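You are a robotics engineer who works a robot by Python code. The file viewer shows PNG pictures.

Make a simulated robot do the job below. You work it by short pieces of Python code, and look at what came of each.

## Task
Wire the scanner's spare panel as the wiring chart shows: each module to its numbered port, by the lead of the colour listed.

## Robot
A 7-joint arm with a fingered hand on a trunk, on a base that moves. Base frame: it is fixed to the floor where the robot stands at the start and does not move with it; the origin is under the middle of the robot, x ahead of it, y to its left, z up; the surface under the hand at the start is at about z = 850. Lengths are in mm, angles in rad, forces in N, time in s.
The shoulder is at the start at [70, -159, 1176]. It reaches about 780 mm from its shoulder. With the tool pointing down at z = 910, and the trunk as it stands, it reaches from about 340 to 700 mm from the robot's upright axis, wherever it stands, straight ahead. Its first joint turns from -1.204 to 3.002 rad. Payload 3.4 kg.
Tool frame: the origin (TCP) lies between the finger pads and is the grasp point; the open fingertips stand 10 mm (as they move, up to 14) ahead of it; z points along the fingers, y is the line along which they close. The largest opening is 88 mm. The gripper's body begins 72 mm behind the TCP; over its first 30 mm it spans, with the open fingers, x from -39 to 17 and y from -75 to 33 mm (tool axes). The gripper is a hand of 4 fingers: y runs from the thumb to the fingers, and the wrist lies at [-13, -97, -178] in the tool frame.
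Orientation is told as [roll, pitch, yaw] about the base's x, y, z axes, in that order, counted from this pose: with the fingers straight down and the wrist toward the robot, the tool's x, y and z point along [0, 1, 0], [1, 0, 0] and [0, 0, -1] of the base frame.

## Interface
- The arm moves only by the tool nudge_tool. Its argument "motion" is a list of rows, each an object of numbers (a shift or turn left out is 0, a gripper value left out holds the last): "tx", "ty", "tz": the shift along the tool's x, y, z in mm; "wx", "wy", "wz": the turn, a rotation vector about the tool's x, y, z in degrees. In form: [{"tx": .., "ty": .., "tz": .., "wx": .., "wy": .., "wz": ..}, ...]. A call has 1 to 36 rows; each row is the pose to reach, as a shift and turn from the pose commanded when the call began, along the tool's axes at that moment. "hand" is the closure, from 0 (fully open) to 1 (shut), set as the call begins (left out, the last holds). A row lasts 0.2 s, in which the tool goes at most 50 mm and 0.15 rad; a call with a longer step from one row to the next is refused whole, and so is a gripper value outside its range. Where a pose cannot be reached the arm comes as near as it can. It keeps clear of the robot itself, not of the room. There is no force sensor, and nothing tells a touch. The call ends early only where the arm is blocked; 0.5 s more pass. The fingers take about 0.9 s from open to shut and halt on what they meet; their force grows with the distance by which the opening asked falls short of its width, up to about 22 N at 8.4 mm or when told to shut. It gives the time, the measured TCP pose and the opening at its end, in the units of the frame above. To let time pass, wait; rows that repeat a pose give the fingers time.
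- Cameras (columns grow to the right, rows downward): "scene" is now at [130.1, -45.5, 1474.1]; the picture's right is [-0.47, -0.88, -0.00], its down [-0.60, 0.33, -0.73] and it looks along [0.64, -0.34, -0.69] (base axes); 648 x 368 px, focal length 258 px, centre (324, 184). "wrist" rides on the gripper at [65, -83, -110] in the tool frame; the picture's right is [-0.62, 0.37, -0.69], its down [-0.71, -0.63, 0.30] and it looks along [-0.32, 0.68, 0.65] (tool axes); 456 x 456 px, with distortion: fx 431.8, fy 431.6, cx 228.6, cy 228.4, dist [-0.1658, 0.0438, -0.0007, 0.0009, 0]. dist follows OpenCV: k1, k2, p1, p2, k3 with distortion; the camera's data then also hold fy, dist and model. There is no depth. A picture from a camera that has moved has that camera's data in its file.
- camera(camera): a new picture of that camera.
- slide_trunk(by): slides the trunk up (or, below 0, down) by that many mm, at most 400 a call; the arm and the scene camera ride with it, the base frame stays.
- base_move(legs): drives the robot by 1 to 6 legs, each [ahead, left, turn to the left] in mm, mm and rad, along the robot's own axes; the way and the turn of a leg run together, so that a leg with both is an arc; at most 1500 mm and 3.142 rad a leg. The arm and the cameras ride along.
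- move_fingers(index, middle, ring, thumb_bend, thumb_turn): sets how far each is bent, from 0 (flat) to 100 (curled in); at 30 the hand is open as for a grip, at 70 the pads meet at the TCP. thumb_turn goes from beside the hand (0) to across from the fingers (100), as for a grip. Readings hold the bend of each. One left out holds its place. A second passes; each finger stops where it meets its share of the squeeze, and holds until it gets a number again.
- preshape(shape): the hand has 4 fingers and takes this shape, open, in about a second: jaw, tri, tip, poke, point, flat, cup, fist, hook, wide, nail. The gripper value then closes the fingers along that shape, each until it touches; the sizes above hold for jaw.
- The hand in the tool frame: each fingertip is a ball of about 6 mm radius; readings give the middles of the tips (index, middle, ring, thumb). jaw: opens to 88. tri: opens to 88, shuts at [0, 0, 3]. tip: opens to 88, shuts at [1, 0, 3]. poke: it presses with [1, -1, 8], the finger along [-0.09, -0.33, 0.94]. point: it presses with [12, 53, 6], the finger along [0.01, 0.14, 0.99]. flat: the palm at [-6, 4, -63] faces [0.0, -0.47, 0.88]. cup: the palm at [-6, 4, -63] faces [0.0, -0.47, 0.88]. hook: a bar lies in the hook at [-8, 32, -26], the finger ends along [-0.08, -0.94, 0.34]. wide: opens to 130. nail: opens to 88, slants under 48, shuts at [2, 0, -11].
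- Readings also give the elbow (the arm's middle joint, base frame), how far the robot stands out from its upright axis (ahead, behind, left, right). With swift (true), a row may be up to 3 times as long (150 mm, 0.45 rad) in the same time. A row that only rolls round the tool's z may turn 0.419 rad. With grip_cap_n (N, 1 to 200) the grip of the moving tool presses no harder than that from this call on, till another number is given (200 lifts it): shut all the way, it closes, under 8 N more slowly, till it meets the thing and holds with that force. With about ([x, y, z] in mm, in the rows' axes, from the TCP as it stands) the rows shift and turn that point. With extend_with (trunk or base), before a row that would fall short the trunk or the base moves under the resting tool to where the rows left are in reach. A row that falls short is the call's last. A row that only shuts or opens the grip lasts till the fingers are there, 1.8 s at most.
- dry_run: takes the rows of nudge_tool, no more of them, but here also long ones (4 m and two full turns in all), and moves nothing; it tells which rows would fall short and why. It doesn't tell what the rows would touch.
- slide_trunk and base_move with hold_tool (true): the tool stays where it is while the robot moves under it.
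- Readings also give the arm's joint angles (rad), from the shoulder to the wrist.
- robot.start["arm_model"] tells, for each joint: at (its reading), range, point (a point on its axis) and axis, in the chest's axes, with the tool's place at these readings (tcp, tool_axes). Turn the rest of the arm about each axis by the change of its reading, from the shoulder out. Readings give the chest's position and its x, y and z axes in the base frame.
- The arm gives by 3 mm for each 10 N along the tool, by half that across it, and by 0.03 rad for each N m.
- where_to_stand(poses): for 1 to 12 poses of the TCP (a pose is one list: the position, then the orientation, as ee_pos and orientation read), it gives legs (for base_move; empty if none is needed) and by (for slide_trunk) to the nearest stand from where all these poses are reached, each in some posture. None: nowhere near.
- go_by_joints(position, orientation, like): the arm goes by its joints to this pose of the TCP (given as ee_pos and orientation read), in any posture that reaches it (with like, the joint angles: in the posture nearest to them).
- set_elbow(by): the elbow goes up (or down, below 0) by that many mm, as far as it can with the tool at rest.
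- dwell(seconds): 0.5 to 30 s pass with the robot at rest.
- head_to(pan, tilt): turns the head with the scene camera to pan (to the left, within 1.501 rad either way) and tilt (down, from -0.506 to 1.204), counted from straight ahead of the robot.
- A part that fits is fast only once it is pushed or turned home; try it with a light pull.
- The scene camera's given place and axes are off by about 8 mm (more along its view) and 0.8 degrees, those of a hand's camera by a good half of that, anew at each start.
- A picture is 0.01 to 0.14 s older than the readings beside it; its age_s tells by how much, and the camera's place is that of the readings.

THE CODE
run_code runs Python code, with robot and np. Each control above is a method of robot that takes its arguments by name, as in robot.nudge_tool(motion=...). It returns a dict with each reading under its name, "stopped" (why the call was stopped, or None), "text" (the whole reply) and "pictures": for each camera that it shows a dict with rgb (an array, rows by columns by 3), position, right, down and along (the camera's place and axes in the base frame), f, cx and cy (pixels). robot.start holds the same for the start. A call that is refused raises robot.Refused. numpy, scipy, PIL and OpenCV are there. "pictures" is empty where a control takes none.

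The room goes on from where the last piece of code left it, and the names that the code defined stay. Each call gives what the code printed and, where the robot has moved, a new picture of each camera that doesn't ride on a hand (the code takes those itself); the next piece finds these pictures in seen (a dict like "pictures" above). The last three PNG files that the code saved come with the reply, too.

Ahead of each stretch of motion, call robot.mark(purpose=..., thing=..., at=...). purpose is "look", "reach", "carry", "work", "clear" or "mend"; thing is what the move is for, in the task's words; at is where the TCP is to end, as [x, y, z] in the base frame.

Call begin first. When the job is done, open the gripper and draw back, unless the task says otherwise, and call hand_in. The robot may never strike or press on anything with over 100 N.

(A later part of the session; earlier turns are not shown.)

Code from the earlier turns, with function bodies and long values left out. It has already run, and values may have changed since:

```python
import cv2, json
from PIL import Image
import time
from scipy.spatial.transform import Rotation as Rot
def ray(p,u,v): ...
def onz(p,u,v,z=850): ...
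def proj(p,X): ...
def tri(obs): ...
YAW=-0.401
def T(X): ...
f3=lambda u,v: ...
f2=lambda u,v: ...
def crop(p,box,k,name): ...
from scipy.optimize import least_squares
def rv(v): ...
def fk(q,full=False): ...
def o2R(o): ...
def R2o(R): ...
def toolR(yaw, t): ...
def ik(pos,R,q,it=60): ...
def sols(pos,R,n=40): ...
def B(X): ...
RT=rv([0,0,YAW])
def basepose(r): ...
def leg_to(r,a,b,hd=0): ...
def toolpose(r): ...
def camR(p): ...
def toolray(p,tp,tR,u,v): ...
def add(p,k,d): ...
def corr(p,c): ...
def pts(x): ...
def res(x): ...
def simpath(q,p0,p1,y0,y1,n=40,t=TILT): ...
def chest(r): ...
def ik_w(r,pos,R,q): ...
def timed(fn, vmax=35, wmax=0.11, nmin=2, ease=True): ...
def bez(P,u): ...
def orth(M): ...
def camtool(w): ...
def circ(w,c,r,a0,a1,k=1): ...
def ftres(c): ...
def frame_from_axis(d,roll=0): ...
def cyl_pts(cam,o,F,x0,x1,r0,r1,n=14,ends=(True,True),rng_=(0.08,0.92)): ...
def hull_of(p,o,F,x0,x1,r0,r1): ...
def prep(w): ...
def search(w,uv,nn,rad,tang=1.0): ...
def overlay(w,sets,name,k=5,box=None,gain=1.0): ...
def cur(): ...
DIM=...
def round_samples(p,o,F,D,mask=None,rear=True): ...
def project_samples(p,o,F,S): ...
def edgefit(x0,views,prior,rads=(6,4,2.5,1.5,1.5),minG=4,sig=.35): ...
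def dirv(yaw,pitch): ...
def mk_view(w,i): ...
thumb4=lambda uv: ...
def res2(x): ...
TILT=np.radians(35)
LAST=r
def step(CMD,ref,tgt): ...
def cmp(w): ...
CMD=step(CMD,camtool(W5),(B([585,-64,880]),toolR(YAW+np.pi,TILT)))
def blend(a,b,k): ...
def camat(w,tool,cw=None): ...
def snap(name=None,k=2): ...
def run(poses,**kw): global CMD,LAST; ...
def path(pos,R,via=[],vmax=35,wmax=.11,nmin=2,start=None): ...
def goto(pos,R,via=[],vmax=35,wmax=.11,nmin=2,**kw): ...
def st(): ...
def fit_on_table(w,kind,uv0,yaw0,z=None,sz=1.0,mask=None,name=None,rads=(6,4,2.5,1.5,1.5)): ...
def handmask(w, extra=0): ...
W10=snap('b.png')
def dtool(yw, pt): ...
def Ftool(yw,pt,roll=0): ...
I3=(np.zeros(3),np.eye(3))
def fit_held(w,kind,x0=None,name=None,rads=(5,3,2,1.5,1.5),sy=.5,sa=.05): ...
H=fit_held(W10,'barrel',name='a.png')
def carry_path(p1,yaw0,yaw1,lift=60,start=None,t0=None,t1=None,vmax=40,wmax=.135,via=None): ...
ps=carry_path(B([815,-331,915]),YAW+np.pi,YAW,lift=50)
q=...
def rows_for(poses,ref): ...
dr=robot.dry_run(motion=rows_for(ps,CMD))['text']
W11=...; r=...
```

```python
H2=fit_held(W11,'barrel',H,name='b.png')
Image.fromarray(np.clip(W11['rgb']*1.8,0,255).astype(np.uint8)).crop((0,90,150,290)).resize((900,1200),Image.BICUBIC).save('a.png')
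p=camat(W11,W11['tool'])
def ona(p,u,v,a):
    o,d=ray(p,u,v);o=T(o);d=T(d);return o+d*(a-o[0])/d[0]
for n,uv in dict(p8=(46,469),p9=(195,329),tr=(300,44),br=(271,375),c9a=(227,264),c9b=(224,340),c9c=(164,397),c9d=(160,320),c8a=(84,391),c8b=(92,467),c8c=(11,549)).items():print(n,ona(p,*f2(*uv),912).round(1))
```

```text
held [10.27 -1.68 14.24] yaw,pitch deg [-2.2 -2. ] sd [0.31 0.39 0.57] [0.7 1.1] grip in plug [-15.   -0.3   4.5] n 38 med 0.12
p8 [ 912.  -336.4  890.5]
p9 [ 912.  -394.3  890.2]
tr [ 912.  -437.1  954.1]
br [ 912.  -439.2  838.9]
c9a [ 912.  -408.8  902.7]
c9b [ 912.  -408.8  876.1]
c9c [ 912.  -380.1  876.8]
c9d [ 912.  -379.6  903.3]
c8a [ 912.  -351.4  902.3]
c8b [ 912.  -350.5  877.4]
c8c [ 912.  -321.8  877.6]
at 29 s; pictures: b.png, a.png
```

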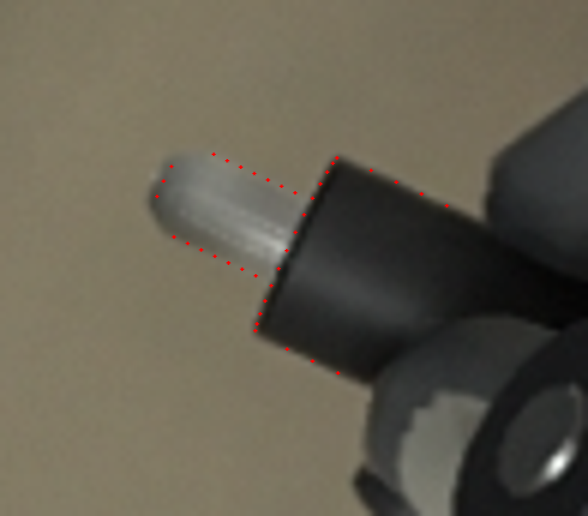

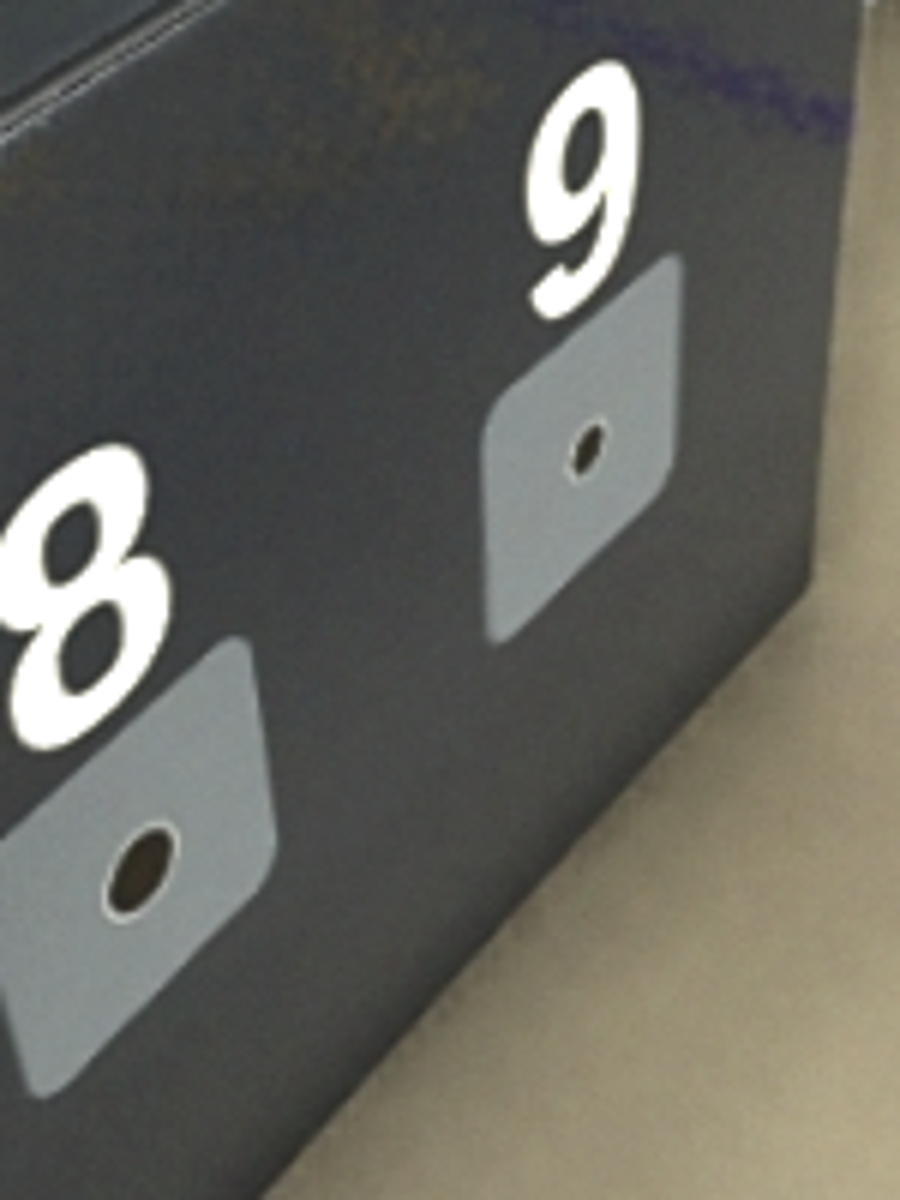

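```python
PK={'p1':'usb','p2':'jack','p3':'jack','p4':'barrel','p5':'barrel','p6':'usb','p7':'usb','p8':'barrel','p9':'jack',
    'm1':'jack','m2':'usb','m3':'barrel','m4':'jack','m5':'usb','m6':'barrel','m7':'jack','m8':'usb','m9':'barrel'}
PD=dict(sp=54.6,hp=47.5,sm=80.7,hm=181.5,dm=0.,wp=13.6,hh=12.3,wm=13.6,hhm=12.3,cw=261.,ch=108.,rbar=3.1,rjack=2.0,uw=6.4,uh=2.7)
def sock(n,D=None):
    D=D or PD;i=int(n[1])
    return np.array([0,(5-i)*D['sp'],D['hp']]) if n[0]=='p' else np.array([D['dm'],(5-i)*D['sm'],D['hm']])
def rect_samples(c,wy,wz,n,m=.72,wt=1):
    S=[]
    for u in np.linspace(-m,m,n):
        for sg in (1,-1):
            S.append((c+[0,u*wy,sg*wz],np.array([0,1.,0]),True,wt));S.append((c+[0,sg*wy,u*wz],np.array([0,0,1.]),True,wt))
    return S
def panel_samples(names,D,holes=True,box=True):
    S=[]
    for n in names:
        c=sock(n,D);k=PK[n]
        S+=rect_samples(c,*((D['wp'],D['hh']) if n[0]=='p' else (D['wm'],D['hhm'])),8)
        if holes:
            if k=='usb':S+=rect_samples(c,D['uw'],D['uh'],3,.6,.6)
            else:
                r_=D['rbar'] if k=='barrel' else D['rjack']
                for a in np.linspace(0,2*np.pi,10,endpoint=False):S.append((c+[0,r_*np.cos(a),r_*np.sin(a)],np.array([0,-np.sin(a),np.cos(a)]),True,.6))
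    return S
def visible(p,o,F,m=25):
    out=[]
    for n in PK:
        X=o+F@sock(n)
        if (X-p['position'])@p['along']<50:continue
        c=camR(p).T@(X-p['position'])
        if np.hypot(c[0],c[1])/c[2]>.95:continue
        u,v=proj(p,X)[0]
        if -m<u<456+m and -m<v<456+m:out.append(n)
    return out
PAN=np.array([912,-167,848.5,0.002])
def panframe(x):return B(x[:3]),rv([0,0,YAW+x[3]])
def pnp_pts(p,pts_,x0):
    def f(x):
        o,F=panframe(np.r_[x,x0[3]]);return np.concatenate([proj(p,o+F@X)[0]-uv for X,uv in pts_])
    return np.r_[least_squares(f,x0[:3]).x,x0[3]]
p=camat(W11,W11['tool'])
x1=pnp_pts(p,[(sock('p8'),f2(46,469)),(sock('p9'),f2(195,329))],PAN);print(x1)
keys=['wp','hh','rbar','rjack']
def fn(x):
    D=dict(PD);D.update(zip(keys,x[4:]));o,F=panframe(x);return p,o,F,panel_samples(['p8','p9'],D)
x0=np.r_[x1,[PD[k] for k in keys]]
x,sd,info=edgefit(x0,[(W11,fn,None)],lambda x:(x-x0)/np.array([10,10,10,.02,2,2,.5,.5]),rads=(4,2.5,1.5,1.2))
print(x,sd,info[0]['med']);overlay(W11,[(info[0]['uv'],(255,0,0))],'a.png',6,gain=1.8)
o,F=panframe(x);print(T(o+F@sock('p8')))
for n,uv in dict(tr=(300,44),br=(271,375)).items():print(n,ona(p,*f2(*uv),x[0]).round(1)-x[:3])
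```

```text
[ 906.054 -167.708  851.333    0.002]
[ 907.171 -167.934  850.877   -0.002   13.793   13.1      3.132    2.008] [0.407 0.276 0.361 0.001 0.055 0.062 0.138 0.176] 0.07221840649689479
[ 906.794 -331.734  898.377]
tr [   0.029 -260.066  107.423]
br [   0.029 -261.966   -2.177]
at 29 s; pictures: a.png
```

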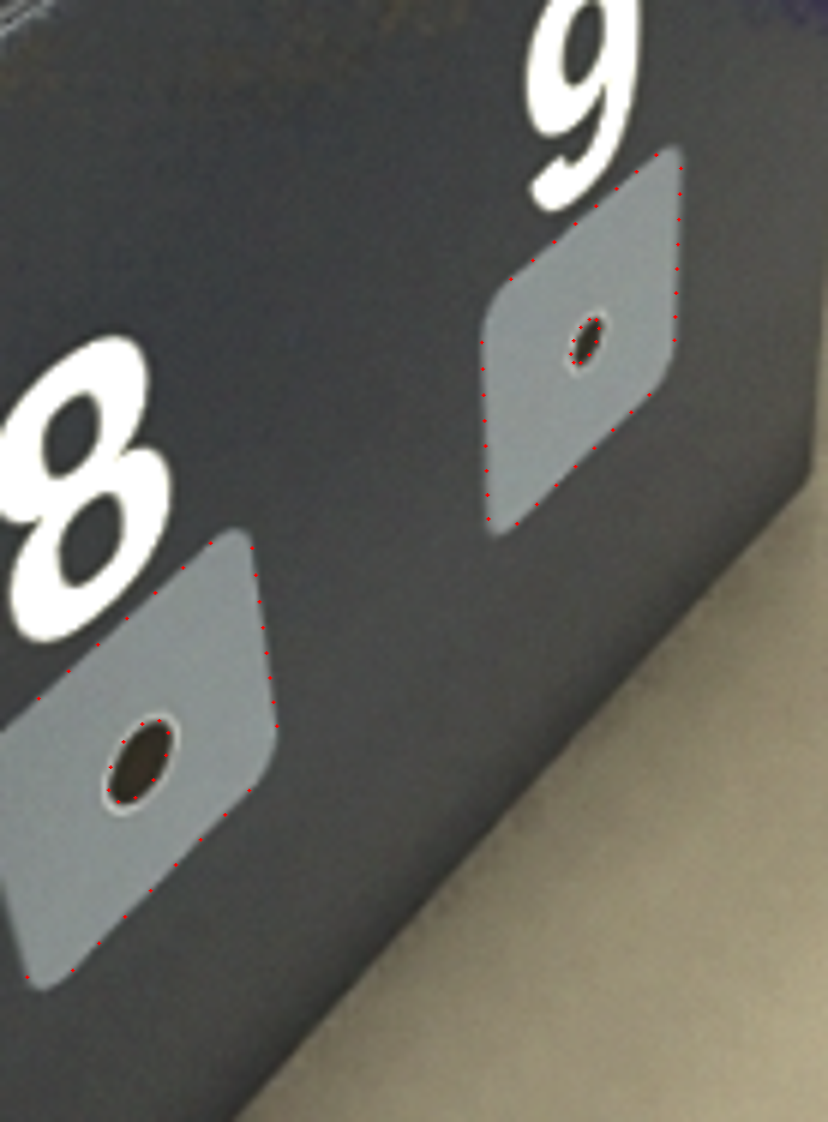

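```python
PD.update(wp=13.8,hh=13.1,hp=49.7,rbar=3.13,rjack=2.0,hm=183.5)
PAN=np.array([907.2,-167.9,848.7,0.0])
def tool_for(Hx,kind,name,gap,pan=None,off=(0,0),R=None):
    o,F=panframe(PAN if pan is None else pan);Ft=Ftool(*Hx[3:])
    if R is None:R=F@Ft.T
    tip=o+F@(sock(name)+[-gap,off[0],off[1]])
    return tip-R@(Hx[:3]+Ft[:,0]*DIM[kind]['lp']),R
def fit_panel(w,names=None,name=None,mask=None,pan=None,rads=(6,3,1.5,1.2),gain=1.6):
    p0=camat(w,w['tool']);pan=PAN if pan is None else pan;o,F=panframe(pan)
    names=names or visible(p0,o,F);S=panel_samples(names,PD)
    def camx(x):
        return camat(w,(w['tool'][0]+RT@x[:3],rv(RT@x[3:6])@w['tool'][1]))
    def fn(x):return camx(x),o,F,S
    x,sd,info=edgefit(np.zeros(6),[(w,fn,mask)],lambda x:x/np.array([4,4,4,.003,.003,.003]),rads=rads)
    if name:overlay(w,[(info[0]['uv'],(255,0,0))],name,4,gain=gain)
    w['ptool']=(w['tool'][0]+RT@x[:3],rv(RT@x[3:6])@w['tool'][1])
    print('panel',names,'tool corr',x[:3].round(2),x[3:].round(4),'sd',sd[:3].round(2),'n',info[0]['n'],'med',round(info[0]['med'],2))
    return w['ptool']
def rel(tool,Hx,kind,name):
    o,F=panframe(PAN);Ft=Ftool(*Hx[3:]);tip=tool[0]+tool[1]@(Hx[:3]+Ft[:,0]*DIM[kind]['lp'])
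    e=F.T@(tip-o)-sock(name);Rr=F.T@tool[1]@Ft;d=Rr[:,0]
    print('tip rel socket (in,left,up)',e.round(2),'axis left,up deg',np.degrees([d[1],d[2]]).round(1),'roll',np.degrees(Rr[2,1]).round(1));return e
Hm=H2.copy();Hm[3:]=(H[3:]+H2[3:])/2
r=goto(*tool_for(Hm,'barrel','p8',18),vmax=22,grip_cap_n=12);st()
W12=snap('a.png')
H3=fit_held(W12,'barrel',H2)
pt=fit_panel(W12,name='b.png');rel(pt,H3,'barrel','p8')
```

```text
t 30.1 cmd [ 863.9 -332.9  904.5] ee-cmd [ 1.4 -0.5  0.2] [ 0.002 -0.001  0.005] gap 5.9 tips [0.7, 8.2, 4.4] [0.8, -10.5, 2.3] q [ 1.77  0.4   0.53  1.04  1.28  0.92 -0.39]
held [10.26 -1.05 14.75] yaw,pitch deg [-0.7 -0.1] sd [0.31 0.39 0.57] [0.7 1.1] grip in plug [-14.3  -0.    3.9] n 36 med 0.13
panel ['p7', 'p8', 'p9'] tool corr [ 1.39 -0.56 -0.64] [-0.001  0.003  0.002] sd [0.08 0.1  0.25] n 116 med 0.07
tip rel socket (in,left,up) [-15.81  -1.43  -1.16] axis left,up deg [-0.6 -1.1] roll -0.0
at 31 s; pictures: scene, a.png, b.png
```

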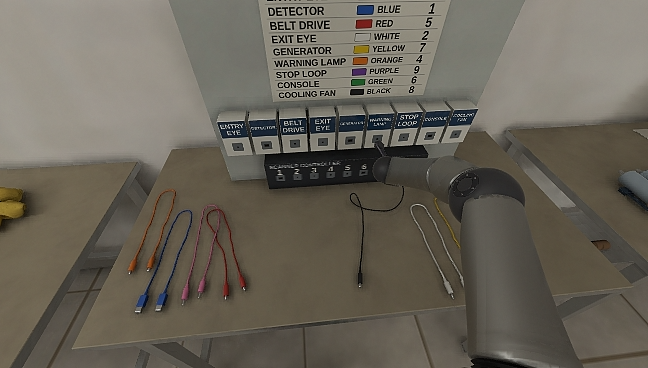

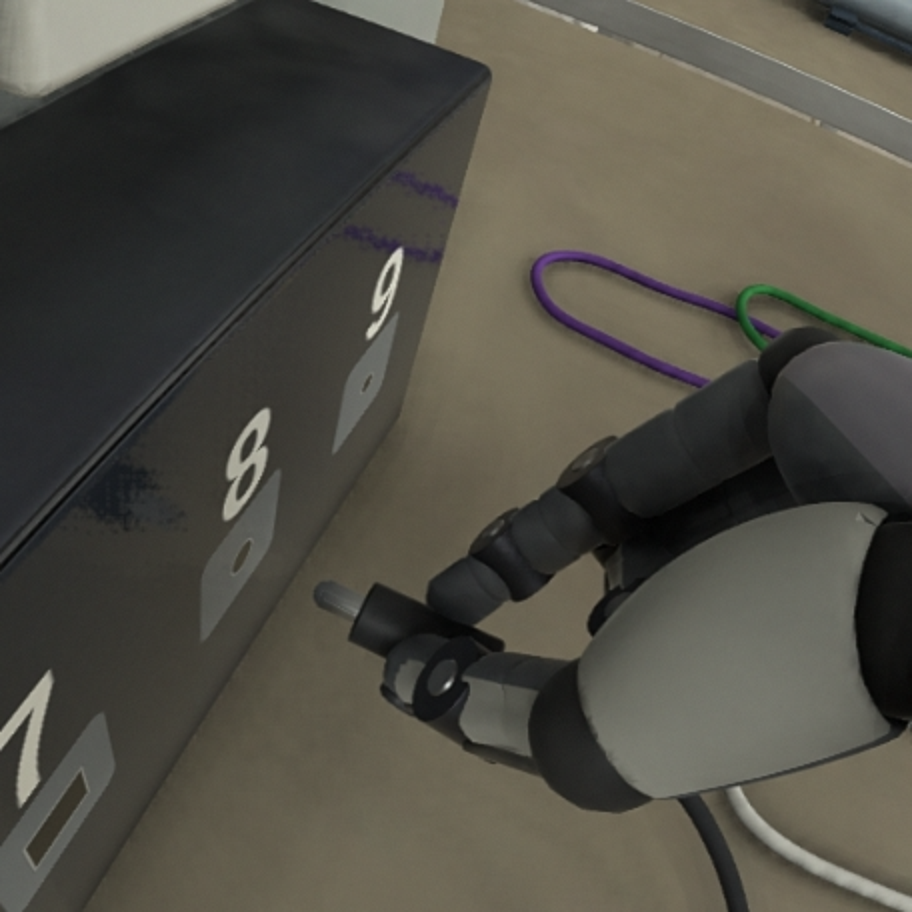

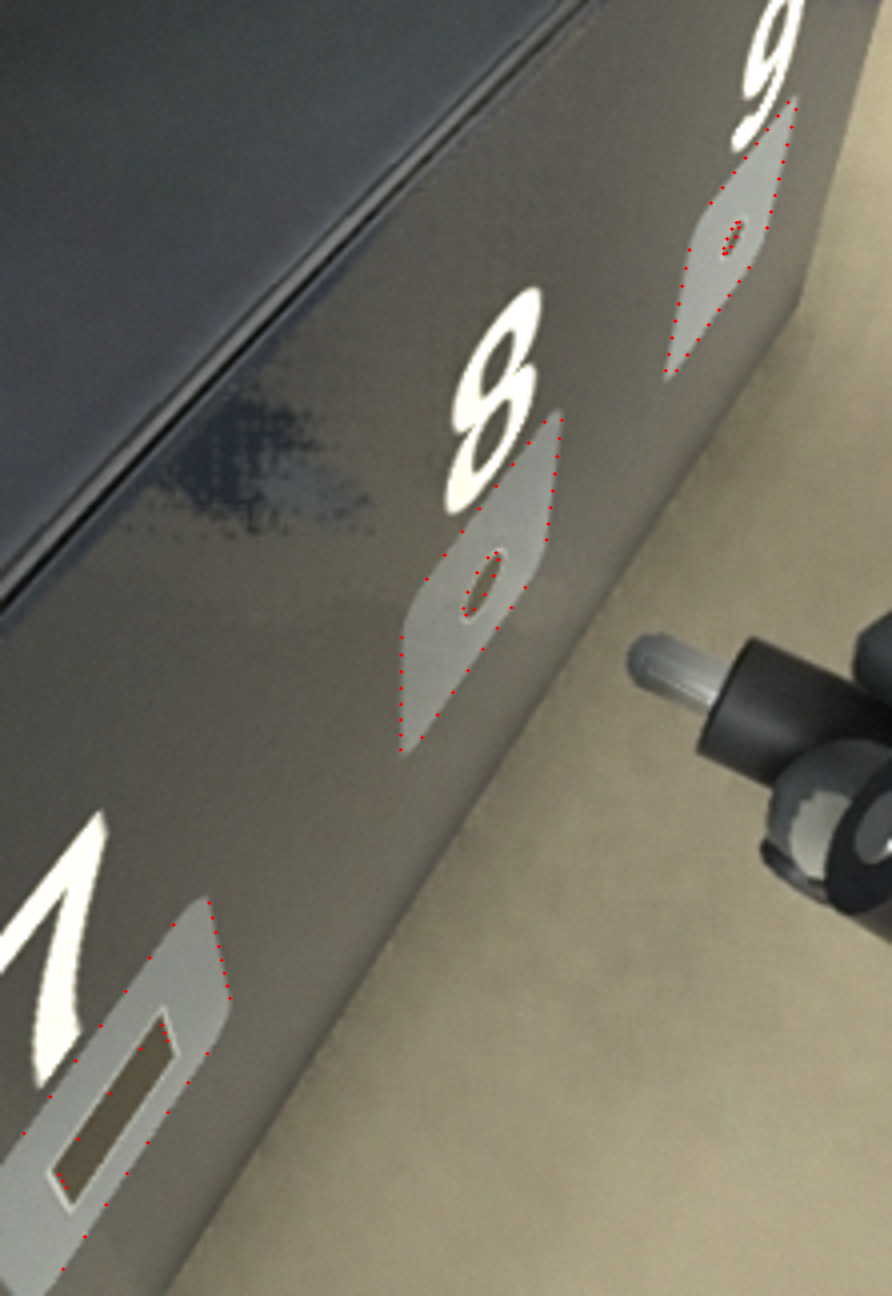

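```python
def servo(pt,Hx,kind,name,gap,off=(0,0),krot=1.0,**kw):
    p1,R1=tool_for(Hx,kind,name,gap,off=off)
    R1=pt[1]@rv(krot*Rot.from_matrix(pt[1].T@R1).as_rotvec())
    p1,R1=tool_for(Hx,kind,name,gap,off=off,R=R1)
    tg=step(CMD,pt,(p1,R1))
    # make the sideways correction early, the last part straight in
    ax=panframe(PAN)[1][:,0];dl=(tg[0]-CMD[0])@ax
    return goto(*tg,via=[tg[0]-ax*dl*.6],**kw)
r=servo(pt,H3,'barrel','p8',2.5,krot=.5,vmax=7,nmin=3);st()
W13=snap()
H4=fit_held(W13,'barrel',H3)
def plugmask(w,Hx,kind):
    p=camat(w,I3);F=Ftool(*Hx[3:]);D=DIM[kind]
    Hs=[hull_of(p,Hx[:3],F,-D['lb']-10,0,D['rb'],D['rb']),hull_of(p,Hx[:3],F,0,D['lp'],D['rp'],D['rp'])];hm=handmask(w,2)
    return lambda uv:np.array([all(cv2.pointPolygonTest(h,(float(u),float(v)),True)<-3 for h in Hs) for u,v in uv])&hm(uv)
pt=fit_panel(W13,mask=plugmask(W13,H4,'barrel'),name='b.png');rel(pt,H4,'barrel','p8')
def zoom(w,name='a.png',box=(110,245,270,365),k=6,gain=1.5):
    Image.fromarray(np.clip(w['rgb']*gain,0,255).astype(np.uint8)).crop(box).resize(((box[2]-box[0])*k,(box[3]-box[1])*k),Image.BICUBIC).save(name)
zoom(W13)
```

```text
t 32.8 cmd [ 877.1 -331.7  905.4] ee-cmd [ 0.7  1.  -1.2] [ 0.001  0.001 -0.002] gap 5.9 tips [0.7, 8.2, 4.4] [0.8, -10.5, 2.3] q [ 1.73  0.37  0.55  0.94  1.31  0.91 -0.44]
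held [10.38 -0.94 14.76] yaw,pitch deg [-0.2 -0.7] sd [0.31 0.39 0.57] [0.8 1.1] grip in plug [-14.4  -0.    4. ] n 38 med 0.13
panel ['p7', 'p8', 'p9'] tool corr [ 1.46 -0.4  -1.16] [-0.001  0.003 -0.   ] sd [0.07 0.14 0.32] n 110 med 0.08
tip rel socket (in,left,up) [-2.62  0.39 -0.93] axis left,up deg [-1.1  0.1] roll -0.0
at 33 s; pictures: scene, b.png, a.png
```

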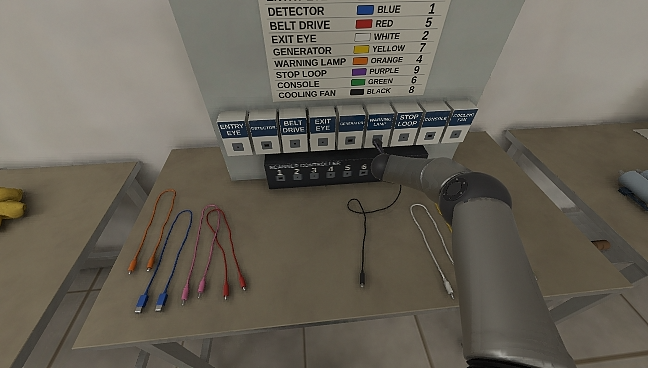

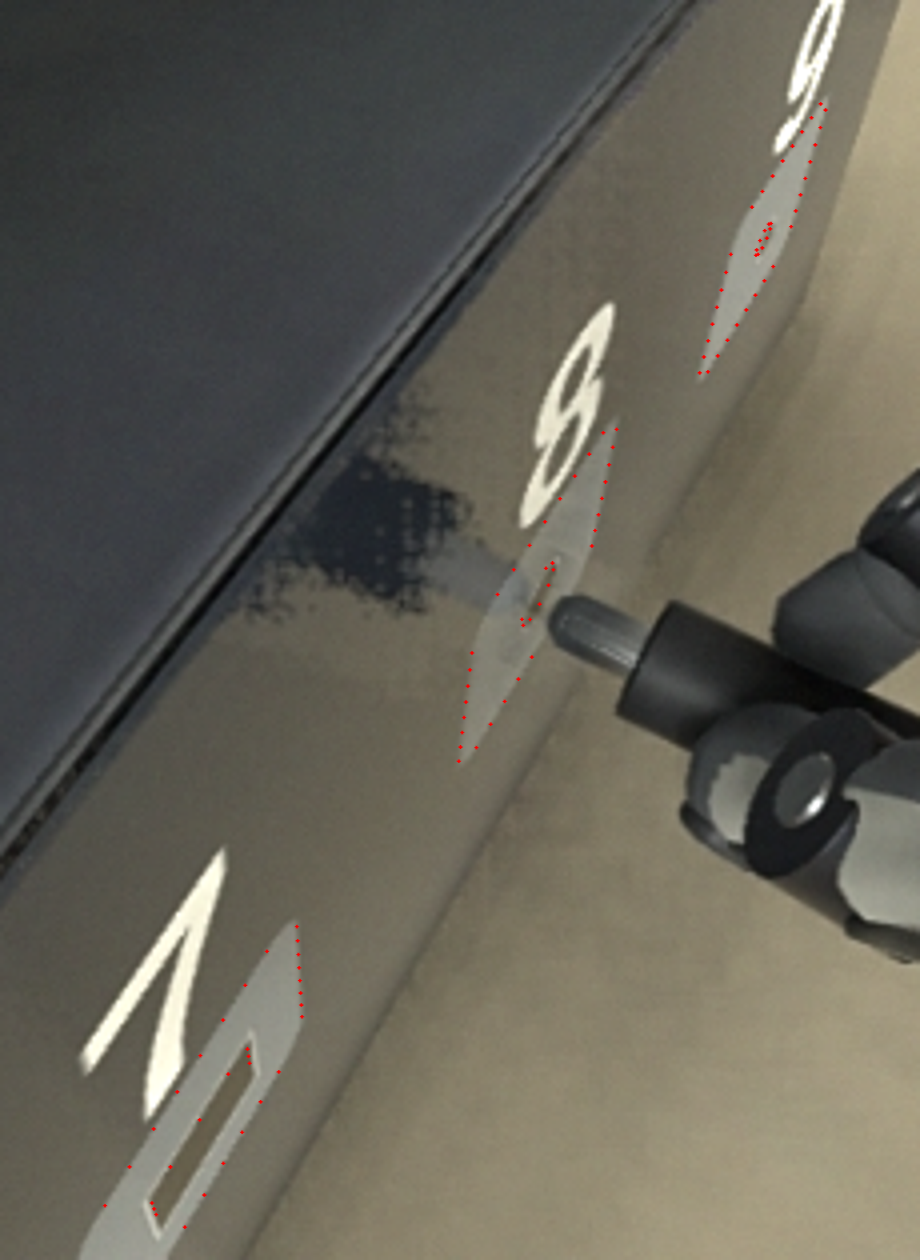

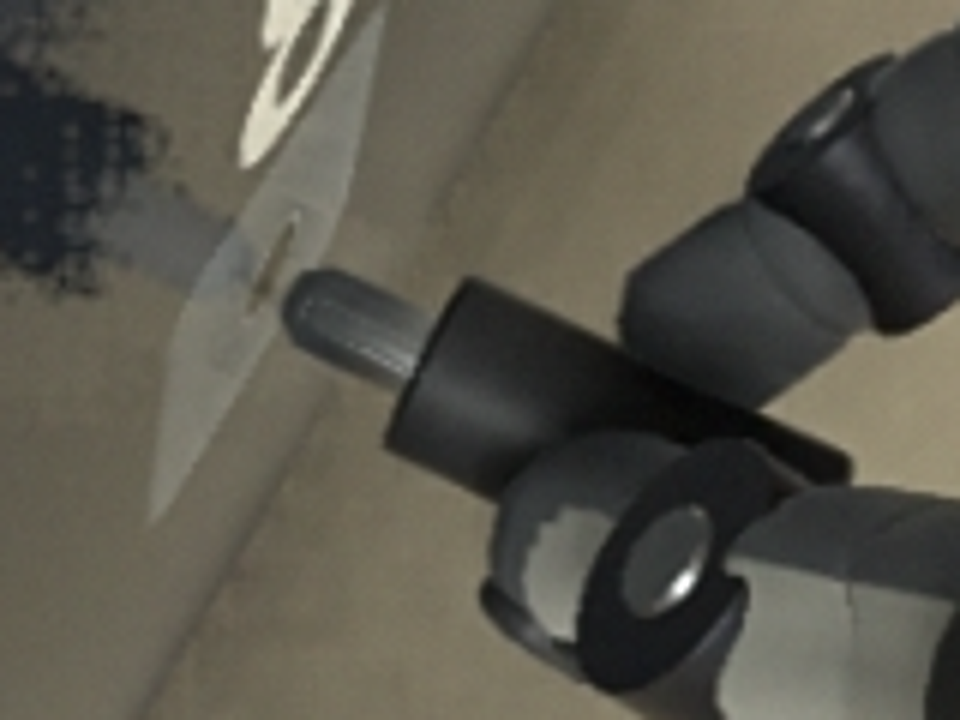

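```python
DIM['barrel']['lp']=9.2
robot.mark(purpose='work',thing='black plug into port 8',at=B([890,-332,906]).tolist())
ax=panframe(PAN)[1][:,0]
e=rel(pt,H4,'barrel','p8');Fp=panframe(PAN)[1]
c0=CMD[0]-Fp@[0,e[1],e[2]]
r=run([(c0+ax*d_,CMD[1]) for d_ in (0.3,1.5,3,4.5,6)]);st()
W14=snap()
H5=fit_held(W14,'barrel',H4)
pt=fit_panel(W14,mask=plugmask(W14,H5,'barrel'),name='b.png');rel(pt,H5,'barrel','p8');zoom(W14)
```

```text
tip rel socket (in,left,up) [-2.22  0.38 -0.93] axis left,up deg [-1.1  0.1] roll -0.0
t 35.1 cmd [ 883.1 -332.1  906.3] ee-cmd [ 0.5  0.5 -1.4] [-0.     0.001 -0.002] gap 2.5 tips [2.3, 3.0, 2.9] [0.8, -6.7, 2.0] q [ 1.71  0.36  0.57  0.88  1.33  0.91 -0.48]
held [11.72 -2.29 10.31] yaw,pitch deg [-2.5 -7. ] sd [0.58 0.6  0.87] [1.7 1.9] grip in plug [-12.7  -0.2   2.2] n 21 med 0.37
panel ['p7', 'p8', 'p9'] tool corr [-0.07 -1.23  3.75] [ 0.001  0.001 -0.004] sd [0.13 0.36 0.69] n 36 med 0.32
tip rel socket (in,left,up) [ 0.75  0.63 10.28] axis left,up deg [1.  6.4] roll -0.2
at 35 s; pictures: scene, b.png, a.png
```

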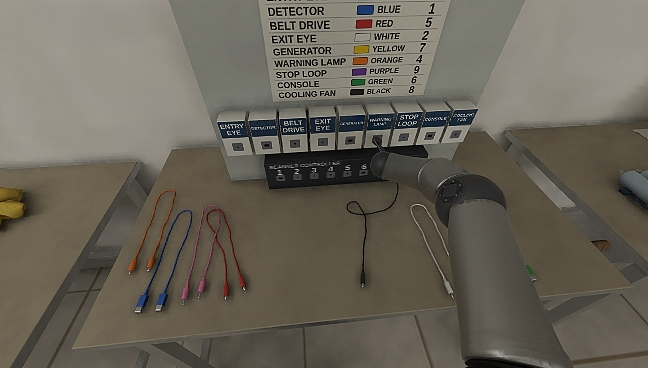

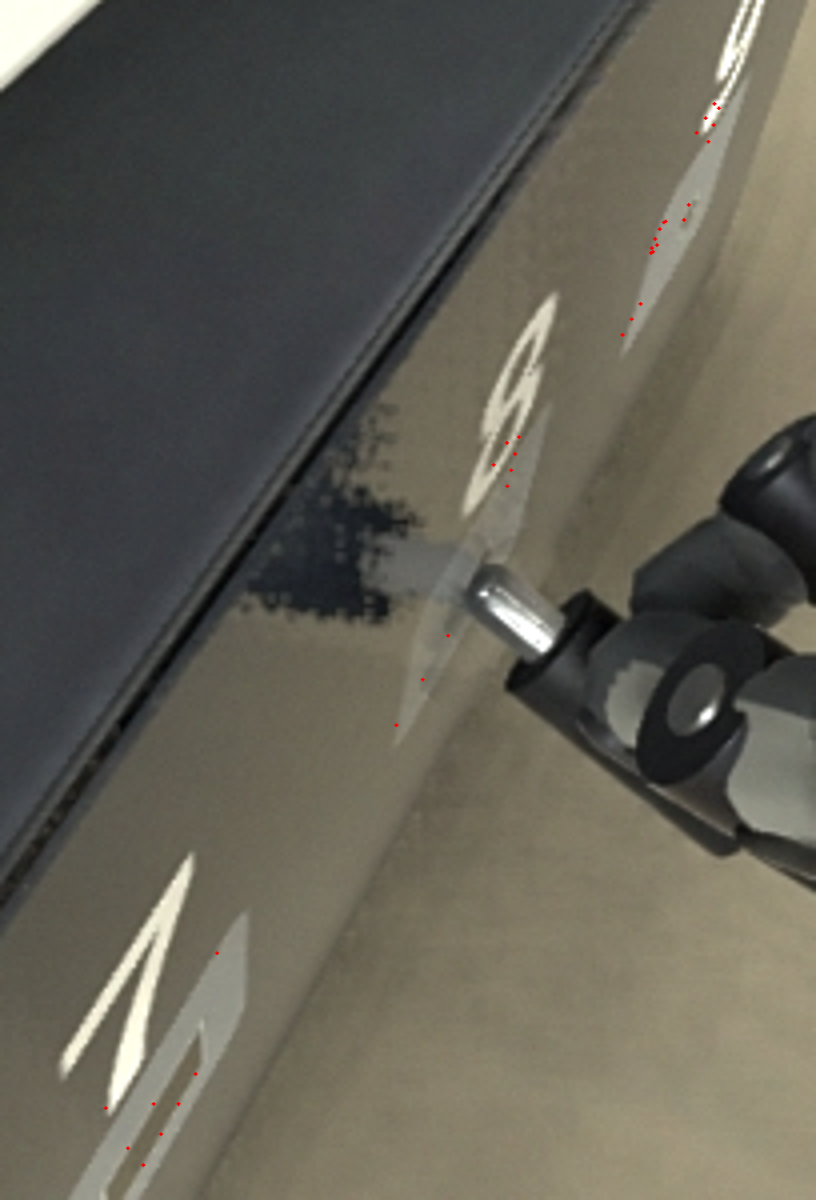

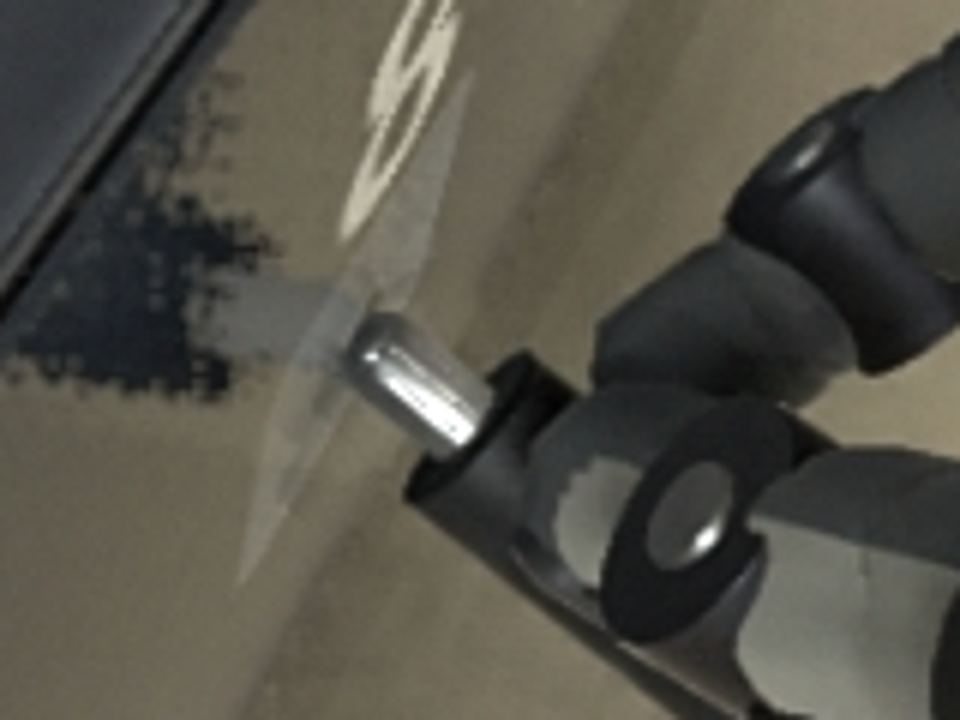

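```python
time.sleep(1.5)
W15=snap();zoom(W15,'a.png',box=(0,0,456,456),k=2)
crop(robot.camera(camera='scene')['pictures']['scene'],(320,140,460,300),6,'b.png')
```

```text
at 35 s; pictures: a.png, b.png
```

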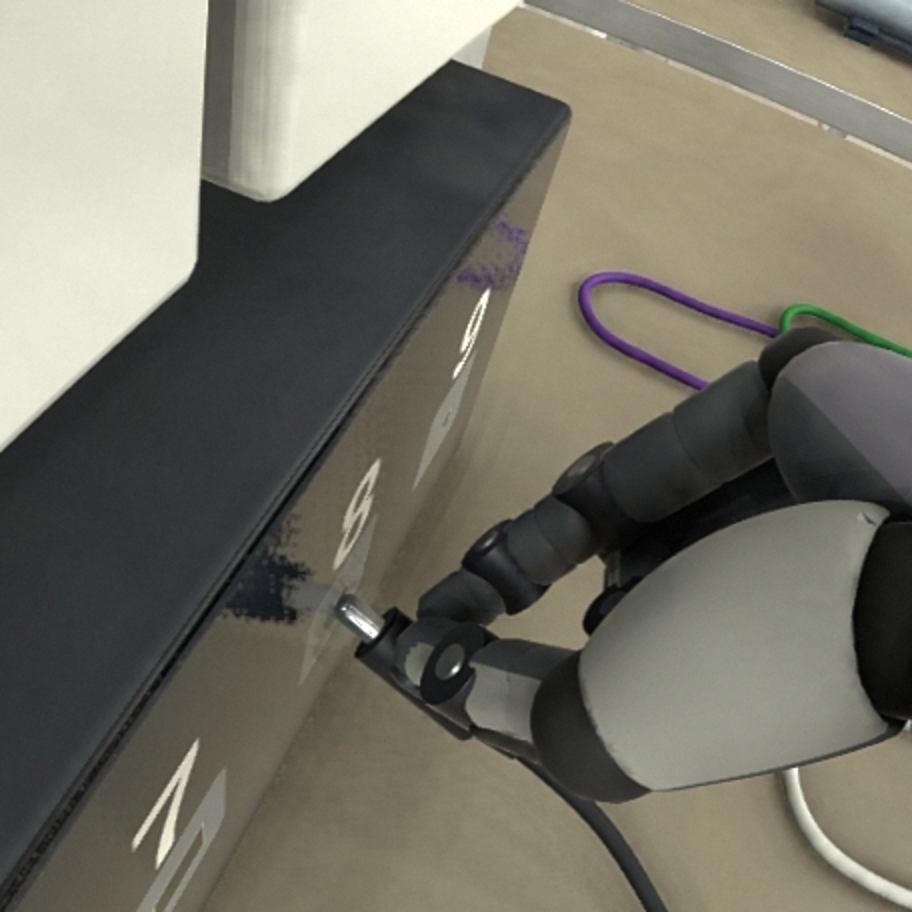

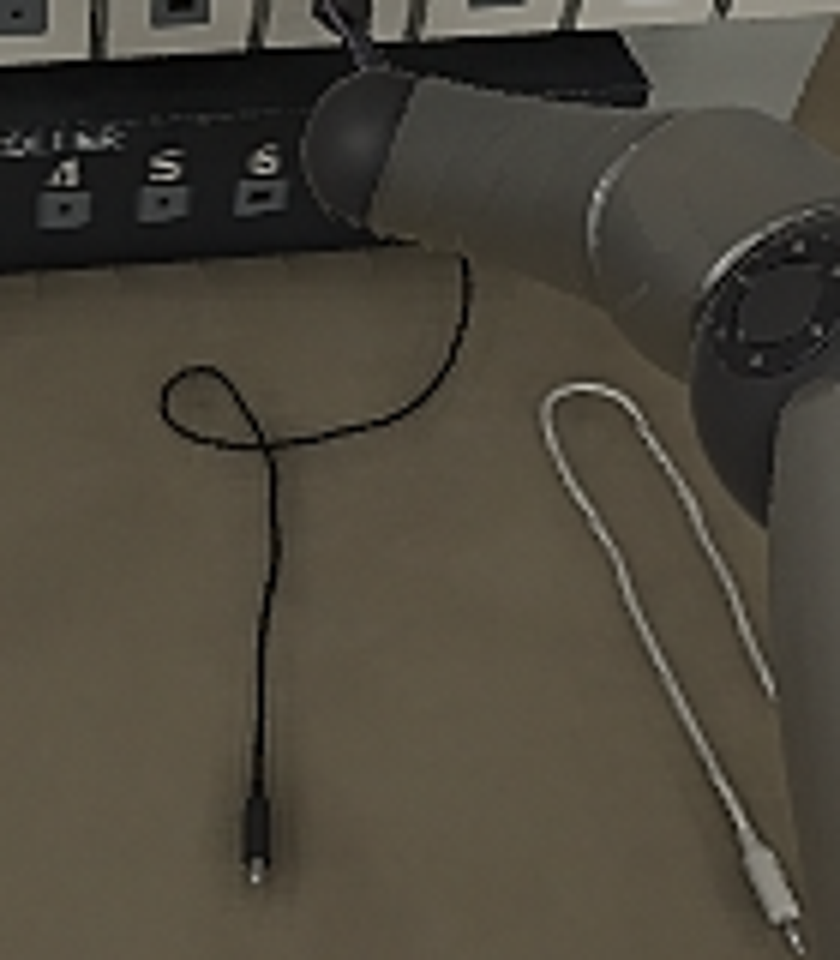

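```python
w=W15
pan2=PAN-np.r_[1.45,-.4,-1.0,0]
pt=fit_panel(w,pan=pan2,mask=lambda uv:np.hypot(uv[:,0]-185,uv[:,1]-312)>22,rads=(2,1.5,1.2),name='b.png')
p=camat(w,pt);o,F=panframe(pan2)
print('hole px',proj(p,o+F@sock('p8')))
pT=camat(w,I3);best=None
for pit in (-15,-25,-35):
  for yw in (-10,0):
    d=dtool(np.radians(yw),TILT+np.radians(pit));oo,dd=ray(pT,110+476/6-.5,245+425/6-.5);x0=np.r_[oo+dd*155,np.radians(yw),TILT+np.radians(pit)]
    def fn(x):
        Ft=Ftool(x[3],x[4]);return pT,x[:3],Ft,round_samples(pT,x[:3],Ft,DIM['barrel'])
    mk=lambda uv:(np.hypot(uv[:,0]-217,uv[:,1]-329)>23)&((uv[:,0]<207)|(uv[:,1]>345+(uv[:,0]-205)*.7))&(uv[:,0]<236)
    x,sd,info=edgefit(x0,[(w,fn,mk)],lambda x:(x-x0)/np.array([8,8,8,.3,.3]),rads=(4,3,2,1.5))
    print(x[:3].round(1),np.degrees([x[3],x[4]-TILT]).round(1),info[0]['n'],round(info[0]['med'],2))
    if best is None or info[0]['med']<best[1][0]['med']:best=(x,info)
x,info=best;overlay(w,[(info[0]['uv'],(255,0,0)),(proj(p,o+F@sock('p8')),(0,255,0))],'a.png',8,gain=1.6)
PANs=PAN;PAN=pan2;rel(pt,x,'barrel','p8');PAN=PANs
```

```text
panel ['p7', 'p8', 'p9'] tool corr [0.36 0.61 1.05] [-0.     0.002 -0.001] sd [0.08 0.2  0.46] n 96 med 0.09
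hole px [[168.688 299.336]]
[ 4.6 -0.7 17.1] [  1.1 -24.2] 40 0.09
[ 5.9 -3.4 13.7] [ -9.2 -29.9] 26 0.33
[ 4.7 -0.8 17. ] [  1.  -24.4] 40 0.12
[ 4.6 -0.7 17.1] [  1.  -24.4] 40 0.11
[ 6.1 -3.7 13.2] [-10.2 -31.7] 27 0.24
[ 4.7 -0.7 17. ] [  1.  -24.3] 40 0.11
tip rel socket (in,left,up) [-0.14  0.06 -0.35] axis left,up deg [-2.3 22.9] roll 0.4
at 35 s; pictures: b.png, a.png
```

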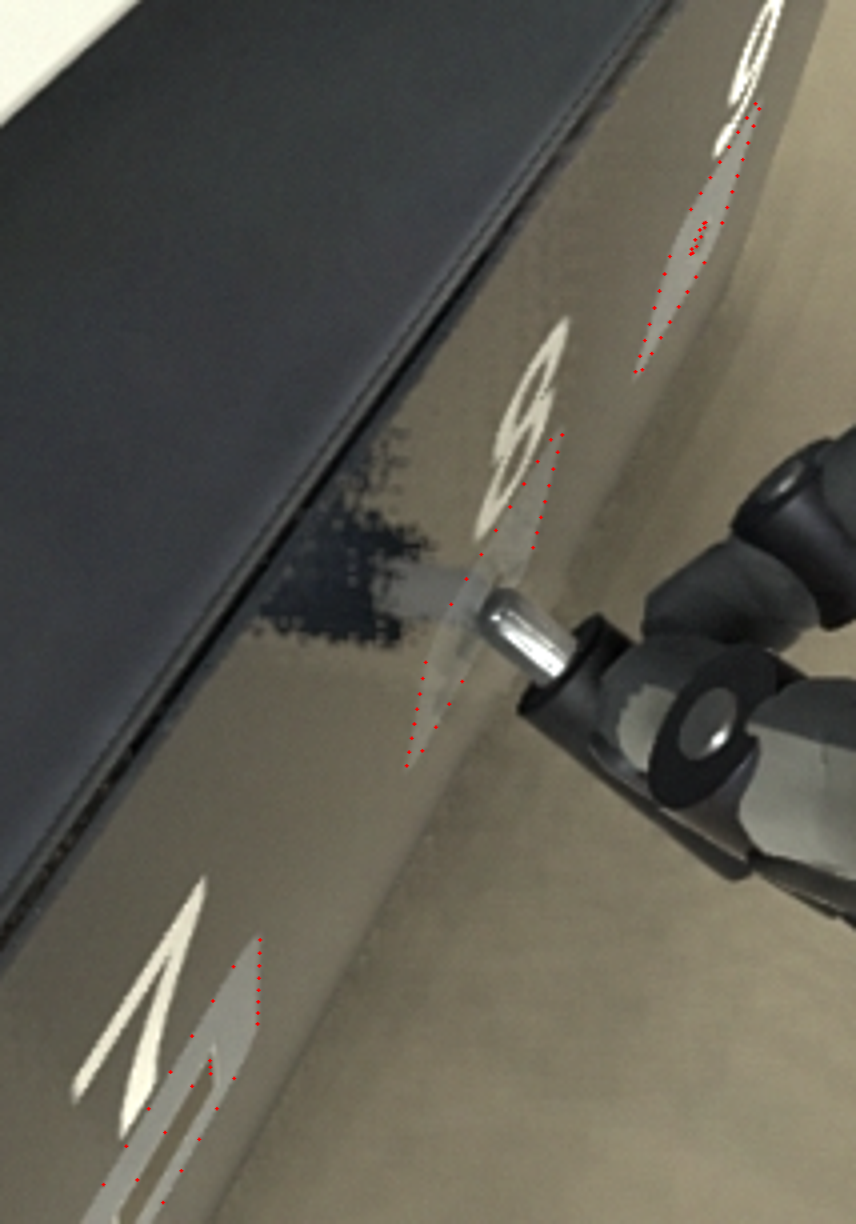

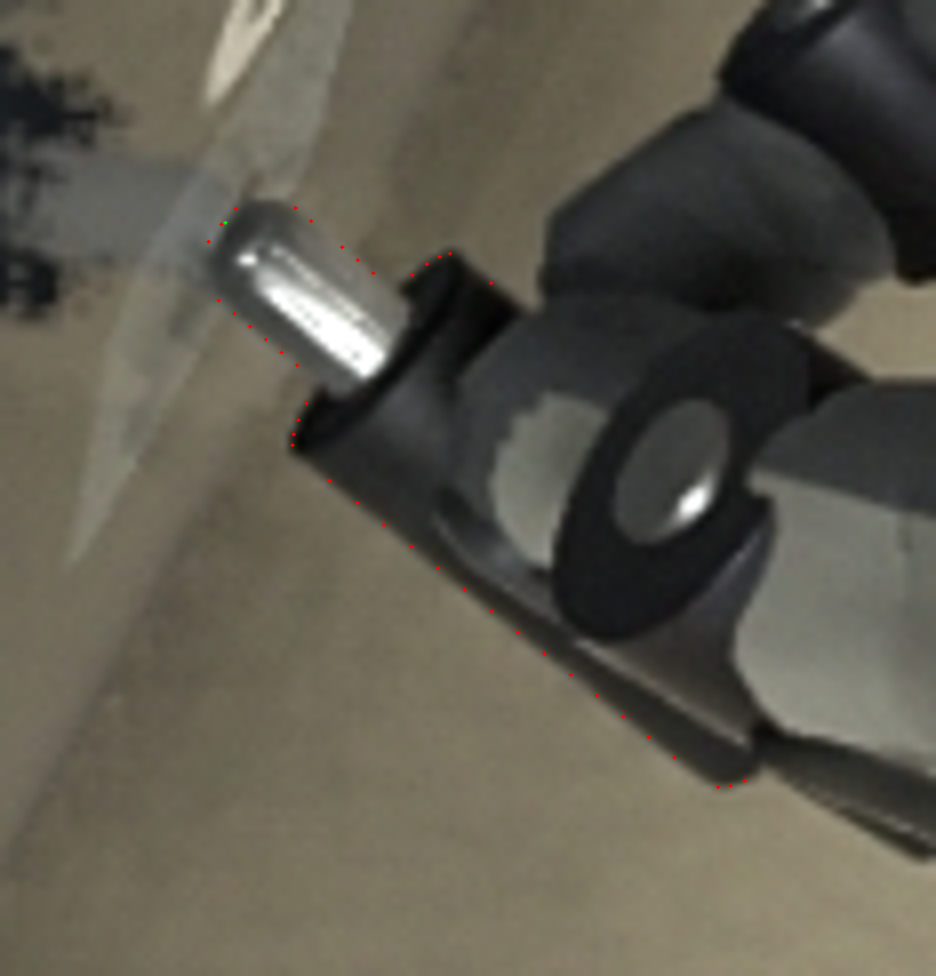

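```python
robot.mark(purpose='mend',thing='black lead, first plug',at=CMD[0].tolist())
r=run([CMD,CMD],hand=0.66);st()
W16=snap();zoom(W16,'a.png',box=(0,0,456,456),k=2)
```

```text
t 36.3 cmd [ 883.1 -332.1  906.3] ee-cmd [ 0.4  0.5 -1.6] [-0.     0.001 -0.002] gap 28.8 tips [0.5, 20.8, 3.0] [-0.5, -21.8, 2.6] q [ 1.71  0.36  0.57  0.88  1.33  0.91 -0.48]
at 36 s; pictures: scene, a.png
```

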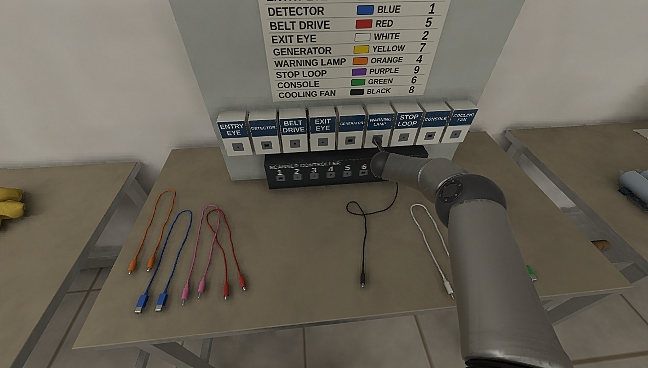

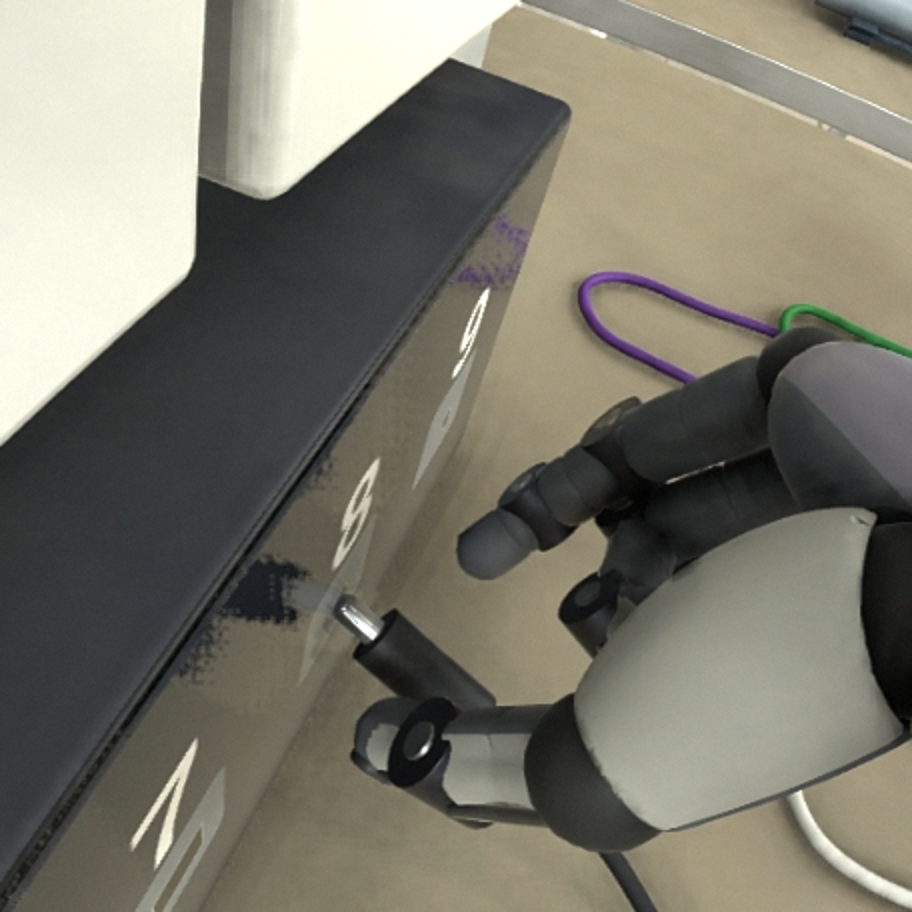

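```python
def fit_free(w,kind,x0,name=None,mask=None,sig=(3,3,3,.1,.1),rads=(4,3,2,1.5)):
    pT=camat(w,I3)
    def fn(x):
        Ft=Ftool(x[3],x[4]);return pT,x[:3],Ft,round_samples(pT,x[:3],Ft,DIM[kind])
    x,sd,info=edgefit(x0,[(w,fn,mask or handmask(w))],lambda x:(x-x0)/np.array(sig),rads=rads)
    print('free',x[:3].round(2),np.degrees([x[3],x[4]-TILT]).round(1),sd[:3].round(2),info[0]['n'],round(info[0]['med'],2))
    if name:overlay(w,[(info[0]['uv'],(255,0,0))],name,6,gain=1.5)
    return x
PAN=PAN-np.r_[1.5,-.3,-.5,0]
Hf=fit_free(W16,'barrel',best[0])
pt=fit_panel(W16,mask=plugmask(W16,Hf,'barrel'),rads=(2,1.5,1.2));rel(pt,Hf,'barrel','p8')
GP=np.array([0.3,-0.7,2.8])
def Hstd(back=15,deep=0.7):
    F=Ftool(0,TILT);return np.r_[GP+F@[back,0,deep],0,TILT]
print(Ftool(0,TILT))
Hs=Hstd(15,.7);Fs=Ftool(*Hs[3:]);Ff=Ftool(*Hf[3:])
Rn=Ff@Fs.T;pn=Hf[:3]-Rn@Hs[:3]
tg=(CMD[0]+CMD[1]@pn,CMD[1]@Rn);print(T(tg[0]))
r=goto(*tg,vmax=8,wmax=.1);st()
W17=snap();Hf2=fit_free(W17,'barrel',Hs,name='b.png');zoom(W17,'a.png',box=(0,0,456,456),k=2)
print('grip in plug',Ftool(*Hf2[3:]).T@(GP-Hf2[:3]))
```

```text
free [ 4.74 -0.99 17.25] [  4.  -22.8] [0.4  0.56 0.84] 42 0.12
panel ['p7', 'p8', 'p9'] tool corr [0.22 0.43 0.59] [-0.     0.003 -0.001] sd [0.08 0.2  0.45] n 98 med 0.08
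tip rel socket (in,left,up) [-0.02 -0.24 -0.72] axis left,up deg [-5.3 21.5] roll 1.5
[[ 0.819  0.     0.574]
 [ 0.    -1.     0.   ]
 [ 0.574  0.    -0.819]]
[ 880.716 -330.542  889.743]
t 38.2 cmd [ 880.7 -330.5  889.7] ee-cmd [-0.5 -0.2 -2.6] [0.005 0.003 0.006] gap 28.8 tips [0.5, 20.8, 3.0] [-0.5, -21.8, 2.6] q [1.67 0.35 0.44 1.06 0.85 0.91 0.35]
free [14.35 -0.63 11.12] [0.5 0.7] [0.26 0.27 0.34] 72 0.14
grip in plug [-16.267  -0.076  -1.451]
at 38 s; pictures: scene, b.png, a.png
```

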